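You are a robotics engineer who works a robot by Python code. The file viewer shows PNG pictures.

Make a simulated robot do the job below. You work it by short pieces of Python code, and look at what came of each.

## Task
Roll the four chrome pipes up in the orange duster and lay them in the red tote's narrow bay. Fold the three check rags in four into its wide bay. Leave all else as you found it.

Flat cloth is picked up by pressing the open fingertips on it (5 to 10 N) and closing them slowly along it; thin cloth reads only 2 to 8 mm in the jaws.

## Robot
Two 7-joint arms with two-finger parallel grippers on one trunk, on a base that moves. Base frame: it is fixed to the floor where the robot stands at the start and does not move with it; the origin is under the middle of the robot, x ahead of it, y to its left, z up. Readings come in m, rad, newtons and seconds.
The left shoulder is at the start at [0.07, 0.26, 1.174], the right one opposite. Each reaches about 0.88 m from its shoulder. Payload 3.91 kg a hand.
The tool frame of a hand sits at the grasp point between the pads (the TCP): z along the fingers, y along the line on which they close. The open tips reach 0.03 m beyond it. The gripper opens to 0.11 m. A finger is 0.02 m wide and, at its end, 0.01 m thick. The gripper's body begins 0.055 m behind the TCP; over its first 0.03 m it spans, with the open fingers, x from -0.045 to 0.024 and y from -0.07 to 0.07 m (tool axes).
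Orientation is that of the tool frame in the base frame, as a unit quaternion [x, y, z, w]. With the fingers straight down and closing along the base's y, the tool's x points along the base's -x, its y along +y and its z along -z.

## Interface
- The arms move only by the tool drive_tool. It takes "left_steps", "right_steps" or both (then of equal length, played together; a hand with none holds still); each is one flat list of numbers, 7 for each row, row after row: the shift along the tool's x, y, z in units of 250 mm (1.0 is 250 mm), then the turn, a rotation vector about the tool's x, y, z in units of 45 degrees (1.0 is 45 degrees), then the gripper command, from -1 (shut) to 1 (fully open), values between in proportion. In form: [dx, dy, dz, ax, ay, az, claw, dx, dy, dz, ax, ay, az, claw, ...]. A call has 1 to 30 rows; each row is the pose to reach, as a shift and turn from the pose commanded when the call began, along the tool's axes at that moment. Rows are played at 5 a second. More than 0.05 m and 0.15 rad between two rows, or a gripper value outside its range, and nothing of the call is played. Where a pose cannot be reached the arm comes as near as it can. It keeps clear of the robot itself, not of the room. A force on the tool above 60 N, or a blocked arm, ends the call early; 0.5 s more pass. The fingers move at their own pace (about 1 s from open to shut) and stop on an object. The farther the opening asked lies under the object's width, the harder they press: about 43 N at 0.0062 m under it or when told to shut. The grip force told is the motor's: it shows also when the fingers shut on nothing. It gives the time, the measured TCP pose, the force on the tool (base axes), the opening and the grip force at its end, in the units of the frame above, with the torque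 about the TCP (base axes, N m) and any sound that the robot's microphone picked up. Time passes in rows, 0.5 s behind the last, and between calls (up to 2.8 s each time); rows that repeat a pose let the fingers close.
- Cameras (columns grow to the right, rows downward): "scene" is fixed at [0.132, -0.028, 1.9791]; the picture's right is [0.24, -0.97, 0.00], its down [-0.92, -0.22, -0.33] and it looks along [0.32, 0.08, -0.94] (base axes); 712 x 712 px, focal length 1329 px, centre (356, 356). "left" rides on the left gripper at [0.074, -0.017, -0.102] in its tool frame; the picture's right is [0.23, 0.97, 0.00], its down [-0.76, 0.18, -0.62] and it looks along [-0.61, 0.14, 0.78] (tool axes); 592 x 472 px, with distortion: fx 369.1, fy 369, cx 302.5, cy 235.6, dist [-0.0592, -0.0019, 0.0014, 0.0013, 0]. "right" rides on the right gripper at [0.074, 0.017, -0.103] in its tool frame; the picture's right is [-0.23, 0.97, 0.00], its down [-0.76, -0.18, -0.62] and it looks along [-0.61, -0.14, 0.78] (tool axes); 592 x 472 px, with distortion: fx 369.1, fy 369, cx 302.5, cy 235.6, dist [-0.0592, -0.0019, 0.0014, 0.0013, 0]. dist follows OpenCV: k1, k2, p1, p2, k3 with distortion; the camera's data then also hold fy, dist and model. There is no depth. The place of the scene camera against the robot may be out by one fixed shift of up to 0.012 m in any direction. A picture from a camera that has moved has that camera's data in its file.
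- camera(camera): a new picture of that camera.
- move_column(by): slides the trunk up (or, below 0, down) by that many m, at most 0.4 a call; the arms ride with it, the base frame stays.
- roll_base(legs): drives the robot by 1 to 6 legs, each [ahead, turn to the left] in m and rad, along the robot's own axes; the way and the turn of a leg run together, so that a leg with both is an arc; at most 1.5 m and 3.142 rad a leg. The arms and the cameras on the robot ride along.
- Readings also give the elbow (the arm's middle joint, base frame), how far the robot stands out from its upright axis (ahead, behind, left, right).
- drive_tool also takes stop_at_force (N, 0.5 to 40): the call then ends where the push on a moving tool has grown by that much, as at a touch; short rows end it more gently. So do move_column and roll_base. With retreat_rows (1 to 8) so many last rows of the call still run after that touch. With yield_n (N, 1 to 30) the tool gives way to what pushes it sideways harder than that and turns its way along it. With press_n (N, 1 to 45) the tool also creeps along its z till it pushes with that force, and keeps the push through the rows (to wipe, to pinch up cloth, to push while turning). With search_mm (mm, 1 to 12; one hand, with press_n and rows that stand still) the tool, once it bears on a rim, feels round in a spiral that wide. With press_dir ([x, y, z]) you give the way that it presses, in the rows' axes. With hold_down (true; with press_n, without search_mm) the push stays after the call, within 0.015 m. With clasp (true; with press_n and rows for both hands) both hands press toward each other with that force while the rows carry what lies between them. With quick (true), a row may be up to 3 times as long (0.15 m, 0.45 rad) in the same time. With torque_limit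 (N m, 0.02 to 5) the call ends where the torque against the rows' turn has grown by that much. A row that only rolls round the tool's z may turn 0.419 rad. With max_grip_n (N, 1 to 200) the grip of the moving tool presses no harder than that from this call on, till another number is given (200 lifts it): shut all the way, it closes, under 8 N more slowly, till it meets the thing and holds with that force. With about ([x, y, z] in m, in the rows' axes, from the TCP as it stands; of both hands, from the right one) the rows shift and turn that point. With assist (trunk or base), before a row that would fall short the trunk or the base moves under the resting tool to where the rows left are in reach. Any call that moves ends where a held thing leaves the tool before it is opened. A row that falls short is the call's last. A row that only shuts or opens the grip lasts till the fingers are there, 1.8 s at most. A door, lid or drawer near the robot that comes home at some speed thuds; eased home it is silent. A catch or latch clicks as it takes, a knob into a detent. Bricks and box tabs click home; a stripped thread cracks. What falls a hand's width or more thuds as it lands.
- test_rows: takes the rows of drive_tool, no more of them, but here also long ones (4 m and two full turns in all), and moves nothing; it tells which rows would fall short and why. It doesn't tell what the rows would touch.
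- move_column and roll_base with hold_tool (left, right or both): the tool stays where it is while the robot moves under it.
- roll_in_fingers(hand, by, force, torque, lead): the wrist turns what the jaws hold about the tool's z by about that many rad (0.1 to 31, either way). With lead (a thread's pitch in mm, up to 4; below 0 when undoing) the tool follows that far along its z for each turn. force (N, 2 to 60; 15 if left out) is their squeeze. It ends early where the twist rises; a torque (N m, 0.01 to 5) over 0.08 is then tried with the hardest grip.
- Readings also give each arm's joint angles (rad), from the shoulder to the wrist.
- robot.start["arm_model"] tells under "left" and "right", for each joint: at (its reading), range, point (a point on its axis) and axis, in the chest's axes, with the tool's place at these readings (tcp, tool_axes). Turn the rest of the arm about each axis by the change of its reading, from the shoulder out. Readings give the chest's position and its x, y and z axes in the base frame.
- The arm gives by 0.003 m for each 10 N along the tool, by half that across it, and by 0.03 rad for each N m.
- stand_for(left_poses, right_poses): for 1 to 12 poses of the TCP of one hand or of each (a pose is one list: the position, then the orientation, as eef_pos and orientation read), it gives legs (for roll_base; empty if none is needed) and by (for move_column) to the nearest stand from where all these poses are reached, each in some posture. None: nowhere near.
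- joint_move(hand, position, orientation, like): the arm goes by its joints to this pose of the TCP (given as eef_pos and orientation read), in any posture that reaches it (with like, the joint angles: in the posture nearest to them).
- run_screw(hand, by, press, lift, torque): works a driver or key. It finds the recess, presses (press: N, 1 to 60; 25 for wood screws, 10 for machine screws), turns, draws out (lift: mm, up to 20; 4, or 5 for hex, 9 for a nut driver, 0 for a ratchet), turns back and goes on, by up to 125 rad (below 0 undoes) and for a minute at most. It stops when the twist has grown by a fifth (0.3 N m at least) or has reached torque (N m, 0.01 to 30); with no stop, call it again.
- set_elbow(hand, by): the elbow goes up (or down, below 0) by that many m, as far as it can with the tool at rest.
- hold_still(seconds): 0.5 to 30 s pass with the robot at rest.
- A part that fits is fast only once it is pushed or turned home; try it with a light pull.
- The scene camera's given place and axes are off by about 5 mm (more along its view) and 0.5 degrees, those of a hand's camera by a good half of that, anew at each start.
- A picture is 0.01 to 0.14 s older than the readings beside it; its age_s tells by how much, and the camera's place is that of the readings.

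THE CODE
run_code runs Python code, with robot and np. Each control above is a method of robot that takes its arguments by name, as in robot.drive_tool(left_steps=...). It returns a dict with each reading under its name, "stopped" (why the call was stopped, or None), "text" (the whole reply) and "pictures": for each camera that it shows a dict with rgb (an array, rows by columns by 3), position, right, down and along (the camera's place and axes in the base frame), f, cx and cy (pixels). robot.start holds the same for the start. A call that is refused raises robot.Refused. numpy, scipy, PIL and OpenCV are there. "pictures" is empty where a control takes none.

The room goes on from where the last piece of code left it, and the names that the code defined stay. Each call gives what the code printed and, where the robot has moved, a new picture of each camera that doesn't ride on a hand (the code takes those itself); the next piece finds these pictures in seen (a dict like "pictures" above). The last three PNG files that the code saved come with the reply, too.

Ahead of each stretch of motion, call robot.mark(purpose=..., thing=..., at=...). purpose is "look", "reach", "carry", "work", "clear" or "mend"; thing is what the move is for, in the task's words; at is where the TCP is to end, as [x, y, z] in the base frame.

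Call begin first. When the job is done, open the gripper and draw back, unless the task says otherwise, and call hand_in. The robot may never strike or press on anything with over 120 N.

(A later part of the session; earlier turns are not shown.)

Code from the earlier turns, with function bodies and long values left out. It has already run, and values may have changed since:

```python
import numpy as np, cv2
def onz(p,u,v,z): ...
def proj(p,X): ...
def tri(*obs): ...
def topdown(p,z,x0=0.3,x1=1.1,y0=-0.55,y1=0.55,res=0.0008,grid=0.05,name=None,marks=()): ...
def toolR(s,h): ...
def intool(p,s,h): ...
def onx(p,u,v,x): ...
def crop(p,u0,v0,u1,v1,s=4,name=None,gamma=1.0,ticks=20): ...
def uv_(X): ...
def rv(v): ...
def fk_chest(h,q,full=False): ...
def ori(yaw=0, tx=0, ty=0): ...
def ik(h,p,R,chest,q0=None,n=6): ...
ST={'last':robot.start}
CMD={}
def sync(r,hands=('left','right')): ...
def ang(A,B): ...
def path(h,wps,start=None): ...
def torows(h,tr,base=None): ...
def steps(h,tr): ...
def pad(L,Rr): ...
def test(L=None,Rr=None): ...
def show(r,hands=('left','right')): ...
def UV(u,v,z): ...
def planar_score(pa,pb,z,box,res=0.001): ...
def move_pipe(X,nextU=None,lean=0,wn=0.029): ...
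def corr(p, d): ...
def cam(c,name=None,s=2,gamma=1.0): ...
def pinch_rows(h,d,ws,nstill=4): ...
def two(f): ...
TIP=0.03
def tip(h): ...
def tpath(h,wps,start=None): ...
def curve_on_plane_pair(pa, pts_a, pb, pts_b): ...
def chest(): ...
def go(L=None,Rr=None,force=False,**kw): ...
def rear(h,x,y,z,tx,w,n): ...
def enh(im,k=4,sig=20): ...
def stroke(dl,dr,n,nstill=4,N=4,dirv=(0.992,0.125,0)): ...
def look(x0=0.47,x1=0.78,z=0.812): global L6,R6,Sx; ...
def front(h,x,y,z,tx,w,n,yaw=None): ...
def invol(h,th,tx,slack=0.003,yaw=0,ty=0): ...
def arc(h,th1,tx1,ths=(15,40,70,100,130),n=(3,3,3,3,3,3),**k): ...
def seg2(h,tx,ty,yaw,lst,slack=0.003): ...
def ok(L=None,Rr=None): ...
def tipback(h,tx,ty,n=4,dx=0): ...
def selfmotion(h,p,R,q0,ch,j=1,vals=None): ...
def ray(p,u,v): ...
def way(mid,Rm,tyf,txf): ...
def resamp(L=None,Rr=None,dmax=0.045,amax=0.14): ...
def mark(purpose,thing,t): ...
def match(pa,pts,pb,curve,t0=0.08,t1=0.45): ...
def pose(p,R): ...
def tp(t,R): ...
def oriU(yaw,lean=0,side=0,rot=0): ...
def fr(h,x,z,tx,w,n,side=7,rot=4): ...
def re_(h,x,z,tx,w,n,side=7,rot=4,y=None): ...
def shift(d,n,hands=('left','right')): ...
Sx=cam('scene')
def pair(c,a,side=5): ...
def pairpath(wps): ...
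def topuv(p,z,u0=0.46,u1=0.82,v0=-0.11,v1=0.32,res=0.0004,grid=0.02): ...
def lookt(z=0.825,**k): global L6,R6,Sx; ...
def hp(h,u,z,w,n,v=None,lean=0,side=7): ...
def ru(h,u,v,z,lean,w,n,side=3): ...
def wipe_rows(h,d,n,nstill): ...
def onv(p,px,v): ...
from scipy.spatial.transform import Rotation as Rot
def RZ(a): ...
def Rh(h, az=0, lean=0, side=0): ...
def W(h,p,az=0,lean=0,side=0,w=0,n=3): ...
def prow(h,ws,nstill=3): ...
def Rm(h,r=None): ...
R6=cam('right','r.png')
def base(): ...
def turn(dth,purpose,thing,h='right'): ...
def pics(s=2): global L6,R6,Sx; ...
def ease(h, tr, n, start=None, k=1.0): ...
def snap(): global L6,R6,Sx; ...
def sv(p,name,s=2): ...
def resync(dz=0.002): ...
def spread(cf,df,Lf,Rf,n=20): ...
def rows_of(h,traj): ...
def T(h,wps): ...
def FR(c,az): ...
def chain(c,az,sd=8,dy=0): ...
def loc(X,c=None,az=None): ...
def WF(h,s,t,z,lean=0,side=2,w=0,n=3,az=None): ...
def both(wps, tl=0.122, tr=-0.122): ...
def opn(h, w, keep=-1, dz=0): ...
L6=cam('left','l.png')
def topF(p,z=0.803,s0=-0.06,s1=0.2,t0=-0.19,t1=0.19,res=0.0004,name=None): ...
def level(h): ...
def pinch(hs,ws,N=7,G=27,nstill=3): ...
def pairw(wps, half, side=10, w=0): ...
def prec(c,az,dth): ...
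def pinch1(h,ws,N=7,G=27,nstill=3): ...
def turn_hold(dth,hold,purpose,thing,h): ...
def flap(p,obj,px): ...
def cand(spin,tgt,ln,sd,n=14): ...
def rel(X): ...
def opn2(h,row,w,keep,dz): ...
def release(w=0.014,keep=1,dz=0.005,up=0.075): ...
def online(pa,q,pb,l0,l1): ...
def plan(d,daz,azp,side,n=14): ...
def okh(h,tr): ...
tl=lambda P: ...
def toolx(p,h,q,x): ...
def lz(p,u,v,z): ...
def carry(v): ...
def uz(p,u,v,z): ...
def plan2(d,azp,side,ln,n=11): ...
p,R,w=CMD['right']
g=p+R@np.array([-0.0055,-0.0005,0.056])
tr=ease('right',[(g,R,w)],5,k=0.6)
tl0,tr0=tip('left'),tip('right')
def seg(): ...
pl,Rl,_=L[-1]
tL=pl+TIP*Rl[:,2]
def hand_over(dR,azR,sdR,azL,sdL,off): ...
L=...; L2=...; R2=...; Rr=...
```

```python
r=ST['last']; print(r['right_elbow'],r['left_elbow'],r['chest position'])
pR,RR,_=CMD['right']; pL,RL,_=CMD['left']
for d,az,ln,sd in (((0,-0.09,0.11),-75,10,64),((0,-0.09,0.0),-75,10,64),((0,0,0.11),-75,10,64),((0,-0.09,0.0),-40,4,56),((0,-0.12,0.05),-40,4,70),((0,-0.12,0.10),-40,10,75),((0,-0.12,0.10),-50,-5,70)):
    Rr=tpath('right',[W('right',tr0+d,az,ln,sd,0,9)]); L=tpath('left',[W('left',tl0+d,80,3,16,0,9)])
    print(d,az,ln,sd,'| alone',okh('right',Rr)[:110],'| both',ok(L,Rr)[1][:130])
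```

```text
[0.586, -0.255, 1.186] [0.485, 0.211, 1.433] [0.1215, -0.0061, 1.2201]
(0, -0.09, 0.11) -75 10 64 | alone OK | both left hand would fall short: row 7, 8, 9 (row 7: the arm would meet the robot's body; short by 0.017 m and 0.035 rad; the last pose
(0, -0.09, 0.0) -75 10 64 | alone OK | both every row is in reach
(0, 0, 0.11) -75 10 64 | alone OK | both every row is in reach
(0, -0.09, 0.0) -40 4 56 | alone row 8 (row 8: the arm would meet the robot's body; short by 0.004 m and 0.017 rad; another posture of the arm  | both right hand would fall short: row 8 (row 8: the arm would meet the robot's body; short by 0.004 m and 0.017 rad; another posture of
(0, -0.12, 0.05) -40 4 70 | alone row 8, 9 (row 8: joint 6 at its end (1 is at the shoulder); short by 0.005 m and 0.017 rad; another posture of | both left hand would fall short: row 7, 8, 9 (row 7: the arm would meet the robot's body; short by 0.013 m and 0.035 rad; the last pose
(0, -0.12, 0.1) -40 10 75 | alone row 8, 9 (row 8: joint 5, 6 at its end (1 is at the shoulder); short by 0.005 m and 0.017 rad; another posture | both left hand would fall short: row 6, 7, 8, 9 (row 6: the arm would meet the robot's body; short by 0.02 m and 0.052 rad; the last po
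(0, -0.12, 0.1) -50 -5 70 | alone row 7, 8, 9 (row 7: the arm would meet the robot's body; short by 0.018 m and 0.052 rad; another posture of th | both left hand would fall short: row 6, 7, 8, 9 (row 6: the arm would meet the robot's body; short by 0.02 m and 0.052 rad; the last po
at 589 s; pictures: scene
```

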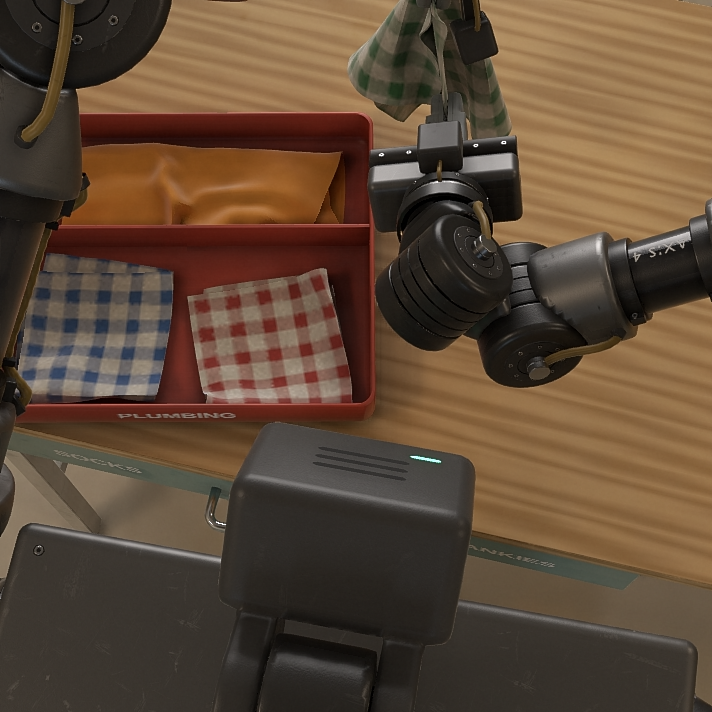

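```python
def ho(dR,via):
    dR=np.array(dR)
    L=tpath('left',[W('left',tl0+dR,85,3,18,0,7)]); Rr=tpath('right',[W('right',tr0+dR,-75,8,62,0,7)])
    pl,Rl,_=L[-1]; tL=pl+TIP*Rl[:,2]
    L2=[(pl,Rl,0.016),(pl,Rl,0.032)]+tpath('left',[(tL+[-0.005,0.07,0.02],Rh('left',68,2,22),0.034,4),W('left',(0.67,0.17,1.16),30,0,50,0.032,8),W('left',(0.63,0.11,1.01),0,0,72,0.03,8)],start=(pl,Rl,0.032))
    R2=[Rr[-1]]*3+tpath('right',via+[W('right',(0.63,-0.12,1.19),-16,0,-10,0,19-sum(v[3] for v in via))],start=Rr[-1])
    return L,Rr,L2,R2
for nm,via in (('a',[W('right',(0.69,-0.09,1.17),-75,0,35,0,6)]),('b',[W('right',(0.69,-0.10,1.17),-75,-15,45,0,6)]),('c',[W('right',(0.68,-0.12,1.17),-80,0,15,0,9)]),('d',[W('right',(0.70,-0.10,1.17),-60,15,30,0,7)]),('e',[W('right',(0.72,-0.08,1.16),-60,-15,50,0,6)])):
    L,Rr,L2,R2=ho((0,-0.035,0.12),via); print(nm,steps('left',L+L2),steps('right',Rr+R2),ok(L+L2,Rr+R2)[1][:420])
```

```text
a (np.float64(0.0265), np.float64(0.11)) (np.float64(0.0233), np.float64(0.121)) right hand would fall short: row 11, 12, 13, 14, 15, 16, 17, 18, 19, 20, 21, 22, 23, 24, 25, 26, 27, 28, 29 (row 11: joint 6 at its end (1 is at the shoulder); short by 0.01 m and 0.052 rad; another posture of the arm reaches the last pose; with assist the robot looks for a place from which the rows are in reach)
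b (np.float64(0.0265), np.float64(0.11)) (np.float64(0.0233), np.float64(0.142)) right hand would fall short: row 11, 12, 13, 14, 15, 16, 17, 18, 19, 20, 21, 22, 23, 24, 25, 26, 27, 28, 29 (row 11: joint 6 at its end (1 is at the shoulder); short by 0.007 m and 0.035 rad; another posture of the arm reaches the last pose; with assist the robot looks for a place from which the rows are in reach)
c (np.float64(0.0265), np.float64(0.11)) (np.float64(0.0233), np.float64(0.147)) right hand would fall short: row 11, 12, 13, 14, 15, 16, 17, 18, 19, 20, 21, 22, 23, 24, 25, 26, 27, 28, 29 (row 11: joint 6 at its end (1 is at the shoulder); short by 0.008 m and 0.052 rad; another posture of the arm reaches the last pose; with assist the robot looks for a place from which the rows are in reach)
d (np.float64(0.0265), np.float64(0.11)) (np.float64(0.0233), np.float64(0.101)) right hand would fall short: row 11, 12, 13, 14, 15, 16, 17, 18, 19, 20, 21, 22, 23, 24, 25, 26, 27, 28, 29 (row 11: joint 6 at its end (1 is at the shoulder); short by 0.008 m and 0.035 rad; another posture of the arm reaches the last pose; with assist the robot looks for a place from which the rows are in reach)
e (np.float64(0.0265), np.float64(0.11)) (np.float64(0.0233), np.float64(0.131)) right hand would fall short: row 12, 13, 14, 15, 16, 17, 18, 19, 20, 21, 22, 23, 24, 25, 26, 27, 28, 29 (row 12: the arm would meet the robot's body; short by 0.009 m and 0.035 rad; another posture of the arm reaches the last pose; with assist the robot looks for a place from which the rows are in reach)
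at 589 s; pictures: scene
```

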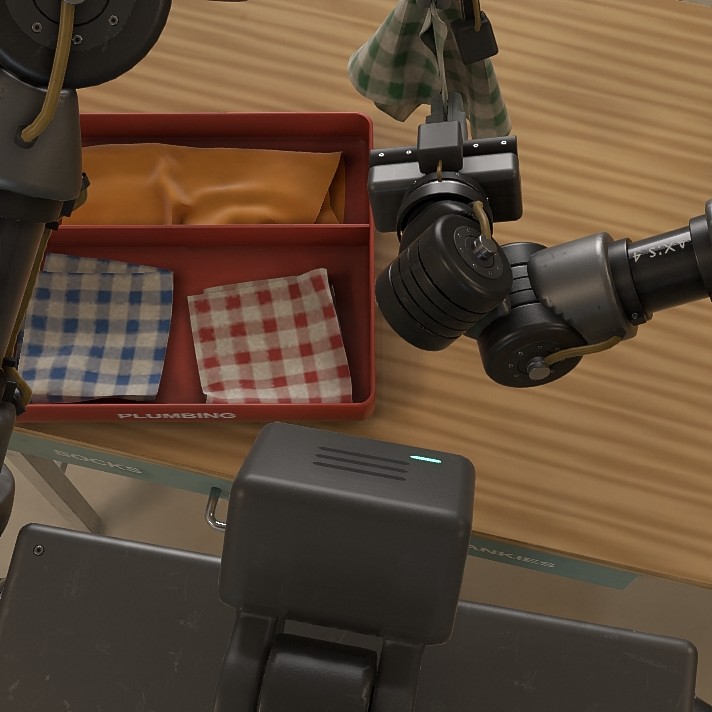

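```python
am=robot.start['arm_model']['right']
def fk(q,h='right'):
    m=robot.start['arm_model'][h]; P=np.array(m['tcp'],float); Rt=np.array(m['tool_axes'],float).T
    for j in range(6,-1,-1):
        Q=Rot.from_rotvec(np.array(m['axis'][j])*(q[j]-m['at'][j])).as_matrix(); o=np.array(m['point'][j]); P=o+Q@(P-o); Rt=Q@Rt
    r=ST['last']; A=np.array(r['chest axes'],float).T; return np.array(r['chest position'])+A@P, A@Rt
q0=np.array(ST['last']['right_joint angles']); P,Rt=fk(q0); print(P,ST['last']['right_eef_pos'],ang(Rt,Rm('right')))
from scipy.optimize import least_squares
def ik(p,R,q):
    f=lambda x: np.r_[(fk(x)[0]-p)*10,Rot.from_matrix(R.T@fk(x)[1]).as_rotvec(),0.02*(x-q)]
    rg=np.array(am['range']); return least_squares(f,np.clip(q,rg[:,0]+1e-3,rg[:,1]-1e-3),bounds=(rg[:,0],rg[:,1])).x
Ra=Rh('right',-75,8,62); qa=ik(tp(tr0+[0,-0.035,0.12],Ra),Ra,q0)
Rb=Rh('right',-16,0,-10); qb=ik(tp(np.array([0.63,-0.12,1.19]),Rb),Rb,np.array([2.33,0.588,-1.874,2.306,-1.243,0.475,2.066])); print(qa.round(2),qb.round(2),fk(qb)[0],ang(fk(qb)[1],Rb))
for x in np.linspace(0,1,9):
    P,Rt=fk(qa+(qb-qa)*x); print((P+0.03*Rt[:,2]).round(3),Rt[:,2].round(2))
```

```text
[0.666 0.03  1.051] [0.6659, 0.0308, 1.0505] 0.0020106814636117404
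[ 1.25  0.22 -1.25  2.2   0.63 -2.01  0.48] [ 2.43  0.1  -2.14  1.55 -1.4   0.87  1.54] [ 0.631 -0.115  1.22 ] 0.0010695914595691624
[0.694 0.001 1.16 ] [ 0.87  0.18 -0.45]
[0.709 0.071 1.238] [ 0.94  0.33 -0.1 ]
[0.689 0.151 1.27 ] [0.81 0.58 0.08]
[0.664 0.21  1.245] [ 0.61  0.79 -0.01]
[0.657 0.218 1.182] [ 0.45  0.84 -0.3 ]
[0.671 0.165 1.122] [ 0.37  0.67 -0.65]
[0.685 0.067 1.1  ] [ 0.3   0.34 -0.89]
[ 0.675 -0.042  1.128] [ 0.17  0.01 -0.99]
[ 0.63 -0.12  1.19] [-0.05 -0.17 -0.98]
at 589 s; pictures: none, as the robot has not moved
```

```python
def elb(q):
    m=am; P=np.array(m['point'][3],float)
    for j in range(2,-1,-1):
        Q=Rot.from_rotvec(np.array(m['axis'][j])*(q[j]-m['at'][j])).as_matrix(); o=np.array(m['point'][j]); P=o+Q@(P-o)
    r=ST['last']; return np.array(r['chest position'])+np.array(r['chest axes'],float).T@P
P0,R0=fk(q0); q=q0.copy(); print(elb(q0))
for q5 in (1.13,0.9,0.6,0.3,0,-0.3,-0.6):
    f=lambda x: np.r_[(fk(x)[0]-P0)*10,Rot.from_matrix(R0.T@fk(x)[1]).as_rotvec(),x[4]-q5]
    q=least_squares(f,q).x; print(q.round(2),elb(q).round(3))
```

```text
[ 0.587 -0.255  1.186]
[ 1.52  0.12 -2.07  2.07  1.13 -1.84  0.76] [ 0.586 -0.255  1.186]
[ 1.42  0.18 -1.92  2.08  0.9  -1.81  0.82] [ 0.582 -0.274  1.154]
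[ 1.3   0.22 -1.72  2.1   0.6  -1.79  0.9 ] [ 0.572 -0.29   1.114]
[ 1.17  0.24 -1.52  2.1   0.3  -1.78  0.99] [ 0.557 -0.297  1.074]
[ 1.04  0.22 -1.32  2.1   0.   -1.78  1.08] [ 0.54  -0.293  1.037]
[ 0.93  0.18 -1.12  2.1  -0.3  -1.78  1.18] [ 0.52  -0.279  1.004]
[ 0.82  0.1  -0.94  2.1  -0.6  -1.79  1.27] [ 0.499 -0.256  0.975]
at 589 s; pictures: none, as the robot has not moved
```

```python
robot.mark(purpose='work',thing='green check rag (hand-over)',at=[float(x) for x in CMD['right'][0]])
r=robot.set_elbow(hand='right',by=-0.14); ST['last']=r; show(r); print(r['right_elbow'])
for a in (((0,-0.07,0.11),-45,58,70,22,(0.015,0.045,0.088)),((0.01,-0.08,0.11),-30,52,60,24,(0.0,0.06,0.08)),((0.0,-0.04,0.12),-60,60,80,18,(0.02,0.035,0.095))):
    L,Rr,L2,R2=hand_over(*a); print(a,steps('left',L+L2),steps('right',Rr+R2),ok(L+L2,Rr+R2)[1][:350])
```

```text
t 590.4 stopped: None | []
  left [0.713 0.057 1.167] err [-0.     0.001 -0.002] 0.0 F [-0.7, 0.5, -0.9] w 0.0025 26.5 q [2.213, -0.106, -2.028, 1.251, -1.304, 0.518, 2.981]
  right [0.666 0.03  1.051] err [-0.     0.    -0.002] 0.004 F [-0.6, 0.0, 0.3] w 0.002 26.3 q [1.086, 0.229, -1.388, 2.105, 0.115, -1.777, 1.042]
[0.546, -0.295, 1.05]
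((0, -0.07, 0.11), -45, 58, 70, 22, (0.015, 0.045, 0.088)) (np.float64(0.0264), np.float64(0.121)) (np.float64(0.0202), np.float64(0.099)) right hand would fall short: row 5, 6, 7, 8, 9, 10, 11, 12, 13, 14, 15, 16, 17, 18, 19, 20, 21, 22, 23, 24, 25, 26, 27, 28, 29 (row 5: the arm would meet the robot's body; short by 0.009 m and 0.035 rad; another posture of the arm reaches the last pose; with assist the robot looks for a place from which the rows are in reach)
((0.01, -0.08, 0.11), -30, 52, 60, 24, (0.0, 0.06, 0.08)) (np.float64(0.0265), np.float64(0.105)) (np.float64(0.0218), np.float64(0.114)) right hand would fall short: row 4, 5, 6, 7, 8, 9, 10, 11, 12, 13, 14, 15, 16, 17, 18, 19, 20, 21, 22, 23, 24, 25, 26, 27, 28, 29 (row 4: the arm would meet the robot's body; short by 0.007 m and 0.035 rad; another posture of the arm reaches the last pose; with assist the robot looks for a place from which the rows are in reach)
((0.0, -0.04, 0.12), -60, 60, 80, 18, (0.02, 0.035, 0.095)) (np.float64(0.0286), np.float64(0.157)) (np.float64(0.0223), np.float64(0.115)) right hand would fall short: row 7, 8, 9, 10, 11, 12, 13, 14, 15, 16, 17, 18, 19, 20, 21, 22, 23, 24, 25, 26, 27, 28, 29 (row 7: the arm would meet the robot's body; short by 0.016 m and 0.035 rad; another posture of the arm reaches the last pose; with assist the robot looks for a place from which the rows are in reach)
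at 590 s; pictures: scene
```

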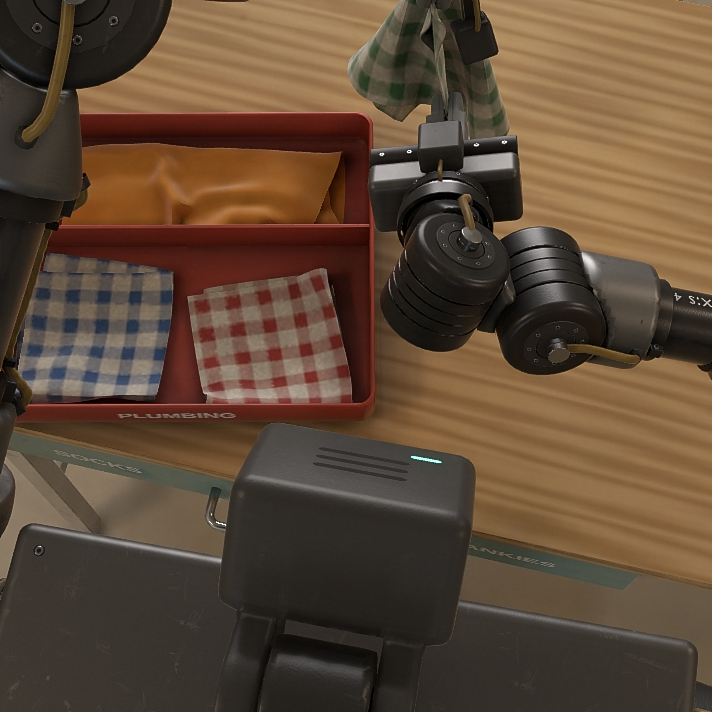

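```python
res=[]
for rise in ((0,-0.035,0.11),(0.03,0.0,0.11)):
  for fin,azf,sdf in (((0.62,-0.17,1.17),-16,0),((0.66,-0.12,1.18),-16,-10)):
    for nm,via in (('direct',None),('shift',((0.69,-0.14,1.15),-72,0,62)),('flat',((0.70,-0.12,1.14),-45,-5,78)),('fwd',((0.75,-0.10,1.14),-55,0,55)),('roll',((0.70,-0.10,1.15),-50,-20,60)),('low',((0.68,-0.15,1.10),-50,0,55))):
        w1=[W('right',tr0+rise,-75,5,64,0,5)]
        if via: w1+=[W('right',via[0],via[1],via[2],via[3],0,8)]
        Rr=tpath('right',w1+[W('right',fin,azf,0,sdf,0,14)])
        print(rise,fin,nm,okh('right',Rr)[:14],okh('right',Rr).split('(')[1][:60] if '(' in okh('right',Rr) else '')
```

```text
(0, -0.035, 0.11) (0.62, -0.17, 1.17) direct row 7, 8, 9, 1 row 7: the arm would meet the robot's body; short by 0.003 m
(0, -0.035, 0.11) (0.62, -0.17, 1.17) shift row 14, 15, 16 row 14: the arm would meet the robot's body; short by 0.004 
(0, -0.035, 0.11) (0.62, -0.17, 1.17) flat row 10, 11, 12 row 10: the arm would meet the robot's body; short by 0.017 
(0, -0.035, 0.11) (0.62, -0.17, 1.17) fwd row 8, 9, 10,  row 8: the arm would meet the robot's body; short by 0.006 m
(0, -0.035, 0.11) (0.62, -0.17, 1.17) roll row 8, 9, 10,  row 8: the arm would meet the robot's body; short by 0.006 m
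(0, -0.035, 0.11) (0.62, -0.17, 1.17) low row 9, 10, 11, row 9: the arm would meet the robot's body; short by 0.009 m
(0, -0.035, 0.11) (0.66, -0.12, 1.18) direct row 7, 8, 9, 1 row 7: joint 6 at its end 
(0, -0.035, 0.11) (0.66, -0.12, 1.18) shift row 15, 16, 17 row 15: the arm would meet the robot's body; short by 0.004 
(0, -0.035, 0.11) (0.66, -0.12, 1.18) flat row 10, 11, 12 row 10: the arm would meet the robot's body; short by 0.02 m
(0, -0.035, 0.11) (0.66, -0.12, 1.18) fwd row 8, 9, 10,  row 8: the arm would meet the robot's body; short by 0.006 m
(0, -0.035, 0.11) (0.66, -0.12, 1.18) roll row 8, 9, 10,  row 8: the arm would meet the robot's body; short by 0.007 m
(0, -0.035, 0.11) (0.66, -0.12, 1.18) low row 9, 10, 11, row 9: the arm would meet the robot's body; short by 0.009 m
(0.03, 0.0, 0.11) (0.62, -0.17, 1.17) direct row 8, 9, 10,  row 8: the arm would meet the robot's body; short by 0.01 m 
(0.03, 0.0, 0.11) (0.62, -0.17, 1.17) shift row 14, 15, 16 row 14: the arm would meet the robot's body; short by 0.006 
(0.03, 0.0, 0.11) (0.62, -0.17, 1.17) flat row 12, 13, 14 row 12: joint 6 at its end 
(0.03, 0.0, 0.11) (0.62, -0.17, 1.17) fwd row 9, 10, 11, row 9: the arm would meet the robot's body; short by 0.015 m
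(0.03, 0.0, 0.11) (0.62, -0.17, 1.17) roll row 9, 10, 11, row 9: the arm would meet the robot's body; short by 0.021 m
(0.03, 0.0, 0.11) (0.62, -0.17, 1.17) low row 9, 10, 11, row 9: the arm would meet the robot's body; short by 0.036 m
(0.03, 0.0, 0.11) (0.66, -0.12, 1.18) direct row 8, 9, 10,  row 8: the arm would meet the robot's body; short by 0.009 m
(0.03, 0.0, 0.11) (0.66, -0.12, 1.18) shift row 15, 16, 17 row 15: the arm would meet the robot's body; short by 0.006 
(0.03, 0.0, 0.11) (0.66, -0.12, 1.18) flat row 12, 13, 14 row 12: joint 6 at its end 
(0.03, 0.0, 0.11) (0.66, -0.12, 1.18) fwd row 9, 10, 11, row 9: the arm would meet the robot's body; short by 0.017 m
(0.03, 0.0, 0.11) (0.66, -0.12, 1.18) roll row 9, 10, 11, row 9: the arm would meet the robot's body; short by 0.024 m
(0.03, 0.0, 0.11) (0.66, -0.12, 1.18) low row 9, 10, 11, row 9: the arm would meet the robot's body; short by 0.037 m
at 590 s; pictures: scene
```

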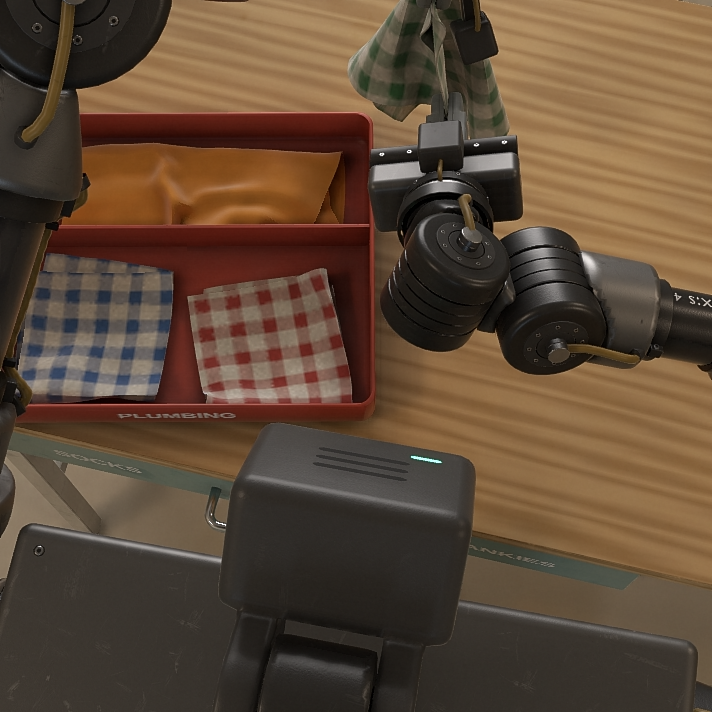

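```python
q0=np.array(ST['last']['right_joint angles']); rg=np.array(am['range'])
def ik5(p,R,q,q5):
    f=lambda x: np.r_[(fk(x)[0]-p)*10,Rot.from_matrix(R.T@fk(x)[1]).as_rotvec(),0.3*(x[4]-q5)]
    s=least_squares(f,np.clip(q,rg[:,0]+1e-3,rg[:,1]-1e-3),bounds=(rg[:,0],rg[:,1])); return s.x,s.cost
Ra=Rh('right',-75,10,64); pa=tp(tr0+[0,-0.035,0.11],Ra); qa,_=ik5(pa,Ra,q0,0.1); print(qa.round(2),_)
for fin,az,sd in (((0.66,-0.10,1.18),-16,-10),((0.66,-0.10,1.18),-16,20),((0.66,-0.10,1.18),-20,50),((0.68,-0.08,1.17),-30,65)):
    Rb=Rh('right',az,0,sd); pb=tp(np.array(fin),Rb)
    for q5 in (-1.3,-0.8,-0.3):
        qb,cst=ik5(pb,Rb,np.array([1.8,0.8,-1.6,2.2,q5,0.0,1.6]),q5)
        pts=np.array([fk(qa+(qb-qa)*x)[0]+0.03*fk(qa+(qb-qa)*x)[1][:,2] for x in np.linspace(0,1,9)])
        print(az,sd,q5,round(cst,4),qb.round(2),'mid',pts[4].round(2),'len',np.linalg.norm(np.diff(pts,axis=0),axis=1).sum().round(2))
```

```text
[ 1.01  0.12 -0.93  2.21  0.1  -1.97  0.61] 9.124796757653105e-30
-16 -10 -1.3 0.0 [ 2.41 -0.02 -2.28  1.41 -1.3   0.95  1.49] mid [0.63 0.25 1.11] len 0.78
-16 -10 -0.8 0.0 [ 2.55 -0.1  -2.57  1.51 -0.8   1.08  1.76] mid [0.57 0.27 1.11] len 0.88
-16 -10 -0.3 0.0091 [ 2.57 -0.06 -2.57  1.56 -0.71  1.03  1.83] mid [0.57 0.27 1.13] len 0.86
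-16 20 -1.3 0.0 [ 2.15  0.52 -1.66  1.74 -1.3   0.51  1.71] mid [0.7  0.15 1.23] len 0.49
-16 20 -0.8 0.0 [ 2.44  0.45 -2.17  1.8  -0.8   0.65  1.86] mid [0.65 0.18 1.22] len 0.57
-16 20 -0.3 0.0 [ 2.62  0.29 -2.57  1.83 -0.32  0.71  2.03] mid [0.61 0.22 1.2 ] len 0.66
-20 50 -1.3 0.0 [ 1.54  0.78 -0.89  2.03 -1.3   0.16  1.77] mid [0.73 0.04 1.27] len 0.32
-20 50 -0.8 0.0 [ 1.99  0.89 -1.61  2.06 -0.8   0.24  1.85] mid [0.71 0.07 1.26] len 0.34
-20 50 -0.3 0.0 [ 2.42  0.77 -2.3   2.07 -0.3   0.28  1.94] mid [0.68 0.11 1.24] len 0.4
-30 65 -1.3 0.0 [ 1.17  0.69 -0.52  2.17 -1.3  -0.19  1.81] mid [0.74 0.   1.26] len 0.25
-30 65 -0.8 0.0 [ 1.53  0.91 -1.17  2.18 -0.8  -0.15  1.85] mid [0.73 0.01 1.25] len 0.24
-30 65 -0.3 0.0 [ 2.08  0.91 -2.    2.19 -0.3  -0.13  1.9 ] mid [0.7  0.05 1.24] len 0.27
at 590 s; pictures: none, as the robot has not moved
```

```python
dR=np.array([0,-0.035,0.115])
L=tpath('left',[W('left',tl0+dR+[0,0,-0.004],85,3,18,0,6)]); Rr=tpath('right',[W('right',tr0+dR,-75,10,64,0,6)])
L=ease('left',L,7,k=0.6); Rr=ease('right',Rr,7,k=0.6)
pl,Rl,_=L[-1]; tL=pl+TIP*Rl[:,2]
L2=[(pl,Rl,0.02),(pl,Rl,0.04)]+tpath('left',[(tL+[-0.003,0.06,0.025],Rh('left',70,2,23),0.045,4),W('left',(0.68,0.19,1.17),32,0,50,0.036,8),W('left',(0.64,0.16,1.02),0,0,72,0.03,7)],start=(pl,Rl,0.04))
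print(steps('left',L+L2),ok(L+L2,Rr)[1][:400])
mark('work','green check rag (hand-over)',Rr)
r=go(L+L2,Rr)
```

```text
(np.float64(0.0299), np.float64(0.118)) every row is in reach
t 597.1 stopped: None | ["left joints allow a turn about the tool's z of: [4.363, -1.92]", "right joints allow a turn about the tool's z of: [2.443, -0.175]"]
  left [0.64  0.189 1.027] err [-0.     0.001 -0.002] 0.004 F [-0.7, 0.1, -0.6] w 0.0315 0.0 q [1.613, 0.871, -2.03, 1.724, -0.038, 0.733, 1.218]
  right [ 0.666 -0.004  1.165] err [-0.001  0.    -0.002] 0.003 F [-0.6, 0.4, -0.1] w 0.002 26.3 q [1.086, 0.162, -1.044, 2.215, 0.251, -1.981, 0.585]
at 597 s; pictures: scene
```

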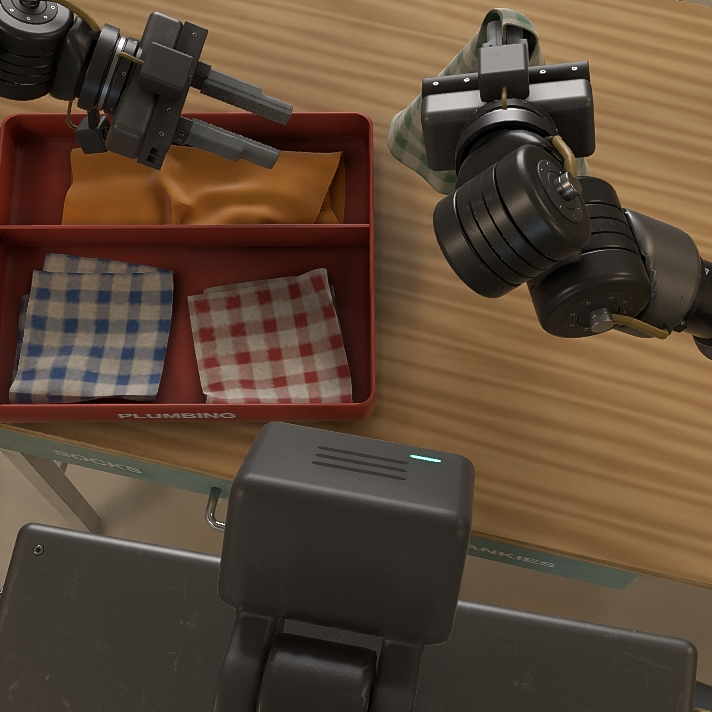

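```python
q0=np.array(ST['last']['right_joint angles'])
Rb=Rh('right',-26,0,56); pb=tp(np.array([0.67,-0.11,1.18]),Rb); qb,cst=ik5(pb,Rb,np.array([1.6,0.9,-1.2,2.1,-0.9,0.05,1.85]),-0.95); print(qb.round(2),cst)
print(np.array([fk(q0+(qb-q0)*x)[0]+0.03*fk(q0+(qb-q0)*x)[1][:,2] for x in np.linspace(0,1,7)]).round(2))
robot.mark(purpose='work',thing='green check rag (hold it up by its corner)',at=[float(x) for x in pb])
r=robot.joint_move(hand='right',position=[float(x) for x in pb],orientation=[float(x) for x in Rot.from_matrix(Rb).as_quat()],like=[float(x) for x in qb])
ST['last']=r; CMD['right']=[pb,Rb,0.0]; show(r)
for fin,sd in (((0.63,-0.12,1.19),-10),((0.62,-0.12,1.19),-20),((0.62,-0.12,1.19),0)):
    Rr=tpath('right',[W('right',fin,-16,0,sd,0,12)]); print(sd,okh('right',Rr),steps('right',Rr))
```

```text
[ 1.68  0.93 -1.21  2.12 -0.95  0.08  1.86] 5.3530990232204813e-20
[[ 0.69  0.    1.15]
 [ 0.73  0.01  1.22]
 [ 0.73  0.02  1.26]
 [ 0.73  0.02  1.27]
 [ 0.72  0.01  1.25]
 [ 0.7  -0.04  1.21]
 [ 0.67 -0.11  1.18]]
Traceback (most recent call last):
  File "code289", line 5, in <module>
    r=robot.joint_move(hand='right',position=[float(x) for x in pb],orientation=[float(x) for x in Rot.from_matrix(Rb).as_quat()],like=[float(x) for x in qb])
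Refused: it found no way there; nothing moved
at 598 s; pictures: scene
```

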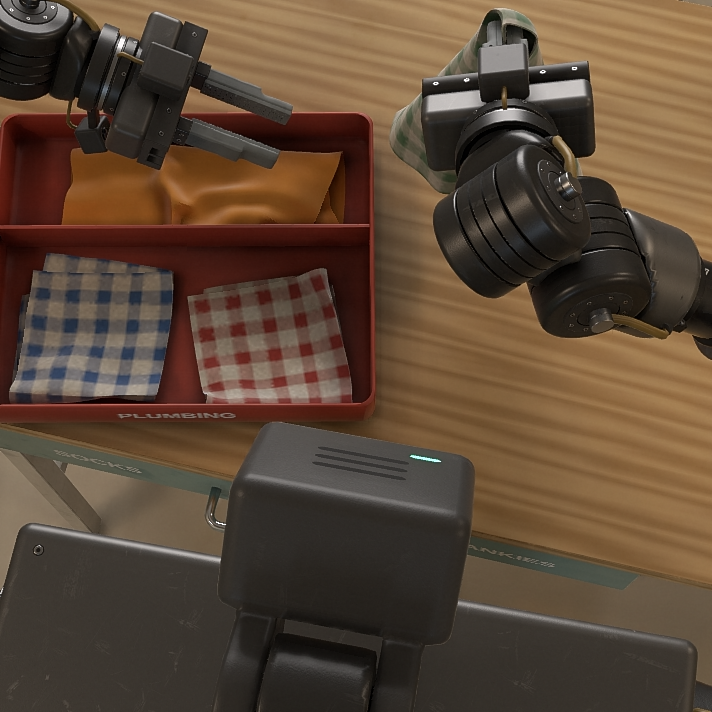

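```python
pR,RR,_=CMD['right']; tR=tip('right')
def tst(d,rv,n=10):
    R=Rot.from_rotvec(np.radians(rv)).as_matrix()@RR
    t=okh('right',tpath('right',[(tR+d,R,0.0,n)])); return t if t=='OK' else t[:7]+' '+t.split('(')[1][:60]
for d in ((0,0,0),(0.08,0,0),(0,-0.15,0),(0,0,-0.08),(0.08,-0.15,-0.04),(-0.05,-0.2,-0.03)):
    for rv in ((0,0,0),(0,0,45),(0,40,0),(0,-25,0),(35,0,0),(-35,0,0),(0,0,-25)):
        if any(d) or any(rv): print(d,rv,tst(np.array(d),rv))
```

```text
(0, 0, 0) (0, 0, 45) row 4,  row 4: the arm would meet the robot's body; short by 0.003 m
(0, 0, 0) (0, 40, 0) row 2,  row 2: joint 6 at its end 
(0, 0, 0) (0, -25, 0) OK
(0, 0, 0) (35, 0, 0) OK
(0, 0, 0) (-35, 0, 0) row 3,  row 3: joint 6 at its end 
(0, 0, 0) (0, 0, -25) row 3,  row 3: joint 6 at its end 
(0.08, 0, 0) (0, 0, 0) OK
(0.08, 0, 0) (0, 0, 45) row 3,  row 3: the arm would meet the robot's body; short by 0.003 m
(0.08, 0, 0) (0, 40, 0) row 3,  row 3: joint 6 at its end 
(0.08, 0, 0) (0, -25, 0) OK
(0.08, 0, 0) (35, 0, 0) OK
(0.08, 0, 0) (-35, 0, 0) row 7,  row 7: the arm would meet the robot's body; short by 0.01 m 
(0.08, 0, 0) (0, 0, -25) row 5,  row 5: joint 6 at its end 
(0, -0.15, 0) (0, 0, 0) OK
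(0, -0.15, 0) (0, 0, 45) row 3,  row 3: the arm would meet the robot's body; short by 0.015 m
(0, -0.15, 0) (0, 40, 0) row 2,  row 2: joint 6 at its end 
(0, -0.15, 0) (0, -25, 0) OK
(0, -0.15, 0) (35, 0, 0) OK
(0, -0.15, 0) (-35, 0, 0) row 3,  row 3: joint 6 at its end 
(0, -0.15, 0) (0, 0, -25) row 2,  row 2: joint 6 at its end 
(0, 0, -0.08) (0, 0, 0) OK
(0, 0, -0.08) (0, 0, 45) row 10  row 10: the arm would meet the robot's body; short by 0.003 
(0, 0, -0.08) (0, 40, 0) row 2,  row 2: joint 6 at its end 
(0, 0, -0.08) (0, -25, 0) OK
(0, 0, -0.08) (35, 0, 0) OK
(0, 0, -0.08) (-35, 0, 0) row 4,  row 4: joint 6 at its end 
(0, 0, -0.08) (0, 0, -25) row 3,  row 3: joint 6 at its end 
(0.08, -0.15, -0.04) (0, 0, 0) OK
(0.08, -0.15, -0.04) (0, 0, 45) row 3,  row 3: the arm would meet the robot's body; short by 0.015 m
(0.08, -0.15, -0.04) (0, 40, 0) row 3,  row 3: joint 6 at its end 
(0.08, -0.15, -0.04) (0, -25, 0) OK
(0.08, -0.15, -0.04) (35, 0, 0) OK
(0.08, -0.15, -0.04) (-35, 0, 0) row 5,  row 5: the arm would meet the robot's body; short by 0.02 m 
(0.08, -0.15, -0.04) (0, 0, -25) OK
(-0.05, -0.2, -0.03) (0, 0, 0) row 6,  row 6: the arm would meet the robot's body; short by 0.012 m
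(-0.05, -0.2, -0.03) (0, 0, 45) row 4,  row 4: the arm would meet the robot's body; short by 0.009 m
(-0.05, -0.2, -0.03) (0, 40, 0) row 2,  row 2: joint 6 at its end 
(-0.05, -0.2, -0.03) (0, -25, 0) row 5,  row 5: joint 4 at its end 
(-0.05, -0.2, -0.03) (35, 0, 0) row 5,  row 5: joint 4 at its end 
(-0.05, -0.2, -0.03) (-35, 0, 0) row 2,  row 2: joint 6 at its end 
(-0.05, -0.2, -0.03) (0, 0, -25) row 2,  row 2: joint 6 at its end
at 599 s; pictures: scene
```

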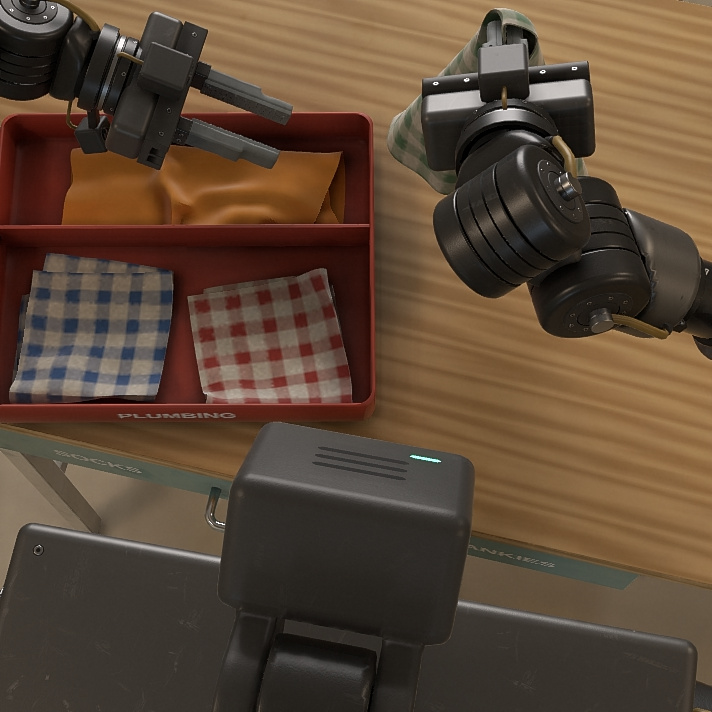

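```python
import itertools
good=[]
for p1,ln1,sd1 in itertools.product(((0.71,-0.03,1.15),(0.74,-0.03,1.15)),(0,-15,-30),(72,86)):
    for p2,az2,ln2,sd2 in (((0.70,-0.09,1.17),-30,-10,75),((0.72,-0.08,1.17),-20,0,85)):
        Rr=tpath('right',[W('right',p1,-72,ln1,sd1,0,6),W('right',p2,az2,ln2,sd2,0,8),W('right',(0.63,-0.12,1.19),-16,0,-5,0,13)])
        t=okh('right',Rr); print(p1,ln1,sd1,az2,t if t=='OK' else t[:7]+t.split('(')[1][:50])
        if t=='OK': good.append((p1,ln1,sd1,p2,az2,ln2,sd2))
```

```text
(0.71, -0.03, 1.15) 0 72 -30 row 11,row 11: joint 6 at its end 
(0.71, -0.03, 1.15) 0 72 -20 row 11,row 11: joint 6 at its end 
(0.71, -0.03, 1.15) 0 86 -30 OK
(0.71, -0.03, 1.15) 0 86 -20 row 8, row 8: joint 7 at its end 
(0.71, -0.03, 1.15) -15 72 -30 row 9, row 9: the arm would meet the robot's body; short 
(0.71, -0.03, 1.15) -15 72 -20 row 11,row 11: joint 6 at its end 
(0.71, -0.03, 1.15) -15 86 -30 row 8, row 8: joint 7 at its end 
(0.71, -0.03, 1.15) -15 86 -20 row 8, row 8: joint 7 at its end 
(0.71, -0.03, 1.15) -30 72 -30 row 9, row 9: the arm would meet the robot's body; short 
(0.71, -0.03, 1.15) -30 72 -20 row 9, row 9: the arm would meet the robot's body; short 
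(0.71, -0.03, 1.15) -30 86 -30 row 7, row 7: joint 7 at its end 
(0.71, -0.03, 1.15) -30 86 -20 row 7, row 7: joint 7 at its end 
(0.74, -0.03, 1.15) 0 72 -30 row 12,row 12: joint 6 at its end 
(0.74, -0.03, 1.15) 0 72 -20 row 11,row 11: joint 6 at its end 
(0.74, -0.03, 1.15) 0 86 -30 OK
(0.74, -0.03, 1.15) 0 86 -20 row 8, row 8: joint 3, 7 at its end 
(0.74, -0.03, 1.15) -15 72 -30 row 11,row 11: the arm would meet the robot's body; short
(0.74, -0.03, 1.15) -15 72 -20 row 11,row 11: joint 5, 6 at its end 
(0.74, -0.03, 1.15) -15 86 -30 row 7, row 7: joint 3, 7 at its end 
(0.74, -0.03, 1.15) -15 86 -20 row 7, row 7: joint 3, 7 at its end 
(0.74, -0.03, 1.15) -30 72 -30 row 10,row 10: the arm would meet the robot's body; short
(0.74, -0.03, 1.15) -30 72 -20 row 8, row 8: the arm would meet the robot's body; short 
(0.74, -0.03, 1.15) -30 86 -30 row 7, row 7: joint 3, 7 at its end 
(0.74, -0.03, 1.15) -30 86 -20 row 7, row 7: joint 3, 7 at its end
at 599 s; pictures: scene
```

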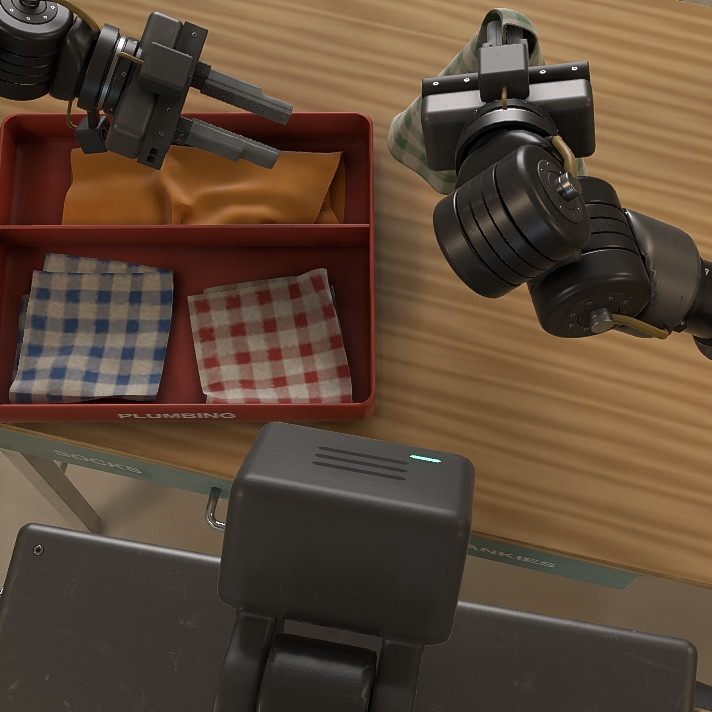

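```python
Rr=tpath('right',[W('right',(0.71,-0.03,1.15),-72,0,86,0,6),W('right',(0.70,-0.09,1.17),-30,-10,75,0,8),W('right',(0.63,-0.12,1.19),-16,0,-5,0,13)])
print(steps('right',Rr))
mark('work','green check rag (hold it up by its corner)',Rr)
r=go(None,Rr)
```

```text
(np.float64(0.0118), np.float64(0.137))
t 606.6 stopped: None | ["right joints allow a turn about the tool's z of: [1.396, -4.887]"]
  right [ 0.63  -0.117  1.218] err [-0.     0.001 -0.002] 0.004 F [-0.2, -0.5, -0.2] w 0.002 26.3 q [2.368, 0.204, -1.988, 1.599, -1.457, 0.771, 1.578]
at 607 s; pictures: scene
```

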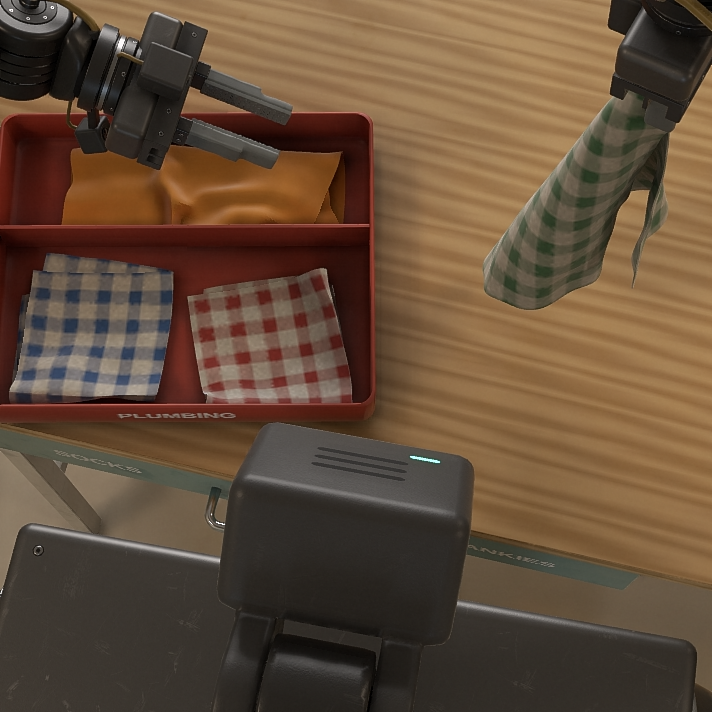

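```python
snap(); crop(L6,0,0,592,330,2,'c.png',0.7); crop(R6,100,0,500,300,3,'a.png',0.7); crop(Sx,450,60,712,330,4,'b.png',0.7)
```

```text
at 610 s; pictures: c.png, a.png, b.png
```

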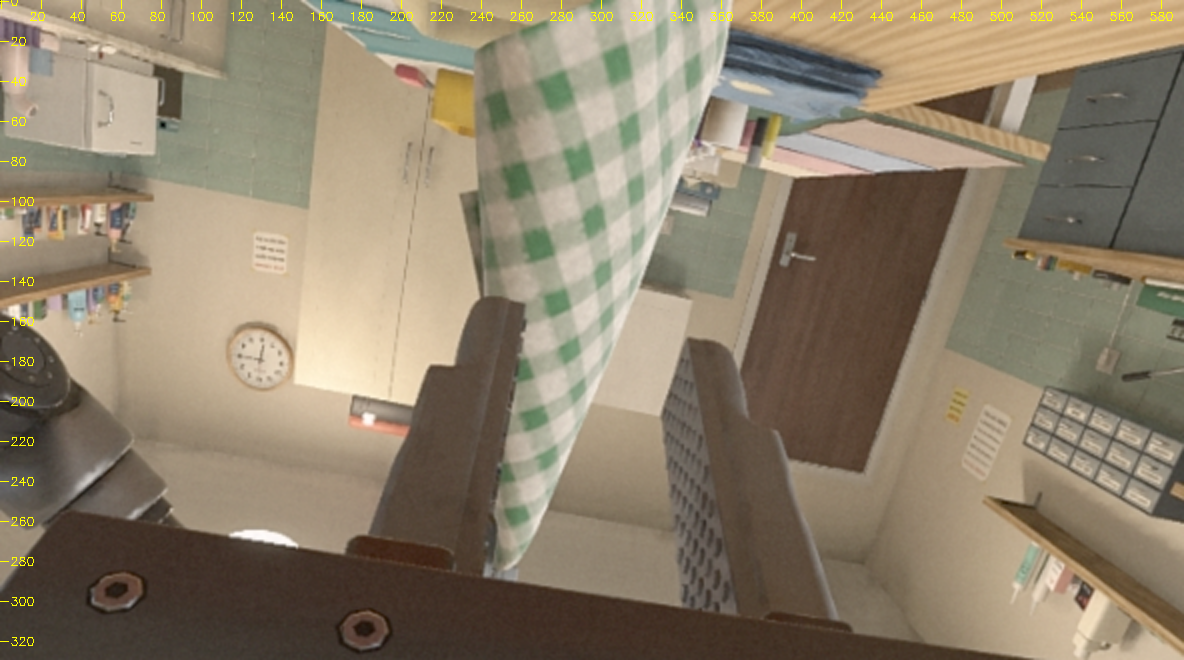

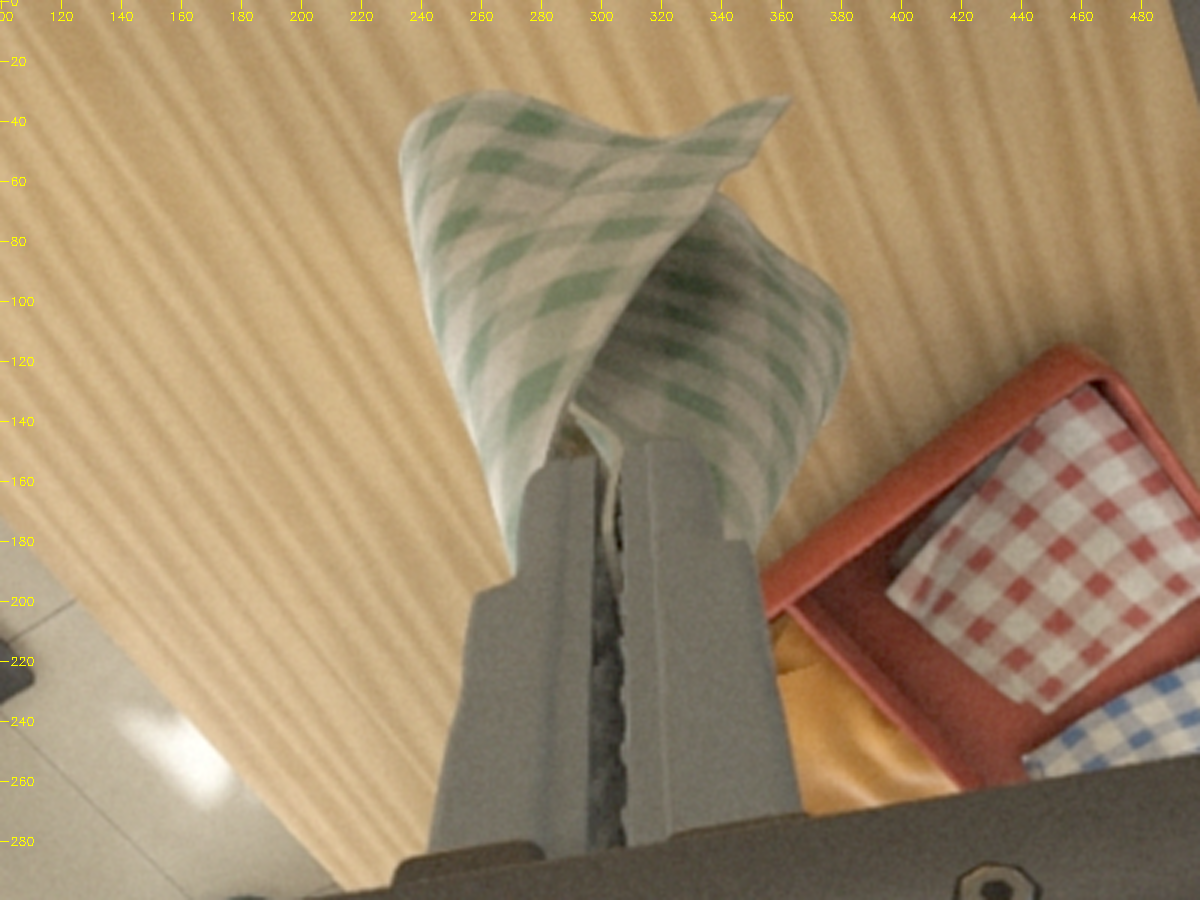

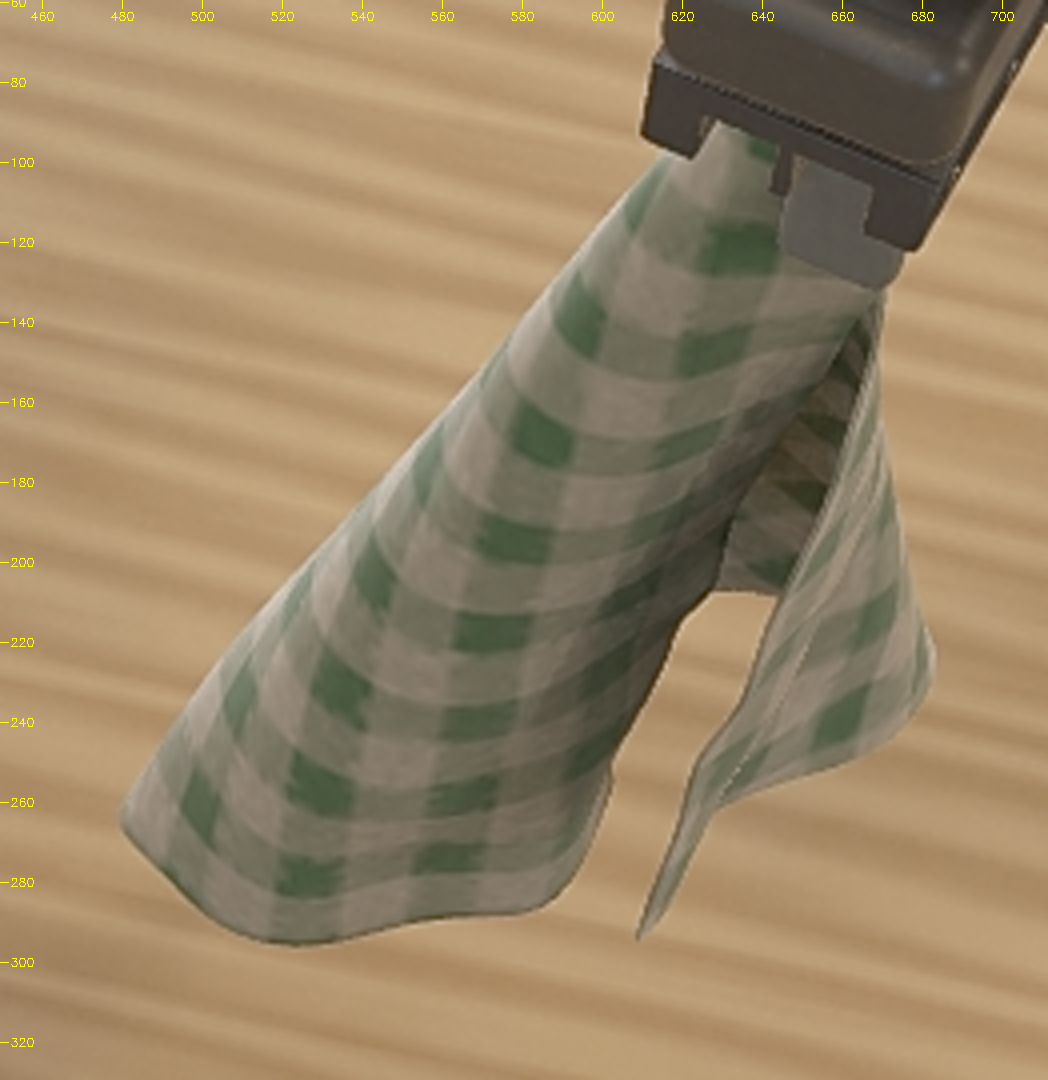

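```python
for fin in ((0.66,-0.10,1.18),(0.70,-0.10,1.18),(0.68,-0.13,1.17)):
    for az,sd in ((100,-45),(100,-35),(80,-45)):
        Rr=tpath('right',[W('right',(0.645,-0.115,1.19),40,0,-15,0,8),W('right',fin,az,0,sd,0,10)])
        print(fin,az,sd,steps('right',Rr),okh('right',Rr))
```

```text
(0.66, -0.1, 1.18) 100 -45 (np.float64(0.0025), np.float64(0.144)) OK
(0.66, -0.1, 1.18) 100 -35 (np.float64(0.0021), np.float64(0.144)) OK
(0.66, -0.1, 1.18) 80 -45 (np.float64(0.0028), np.float64(0.146)) OK
(0.7, -0.1, 1.18) 100 -45 (np.float64(0.006), np.float64(0.144)) OK
(0.7, -0.1, 1.18) 100 -35 (np.float64(0.0062), np.float64(0.144)) OK
(0.7, -0.1, 1.18) 80 -45 (np.float64(0.006), np.float64(0.146)) OK
(0.68, -0.13, 1.17) 100 -45 (np.float64(0.0059), np.float64(0.144)) OK
(0.68, -0.13, 1.17) 100 -35 (np.float64(0.0057), np.float64(0.144)) OK
(0.68, -0.13, 1.17) 80 -45 (np.float64(0.0053), np.float64(0.146)) OK
at 610 s; pictures: scene
```

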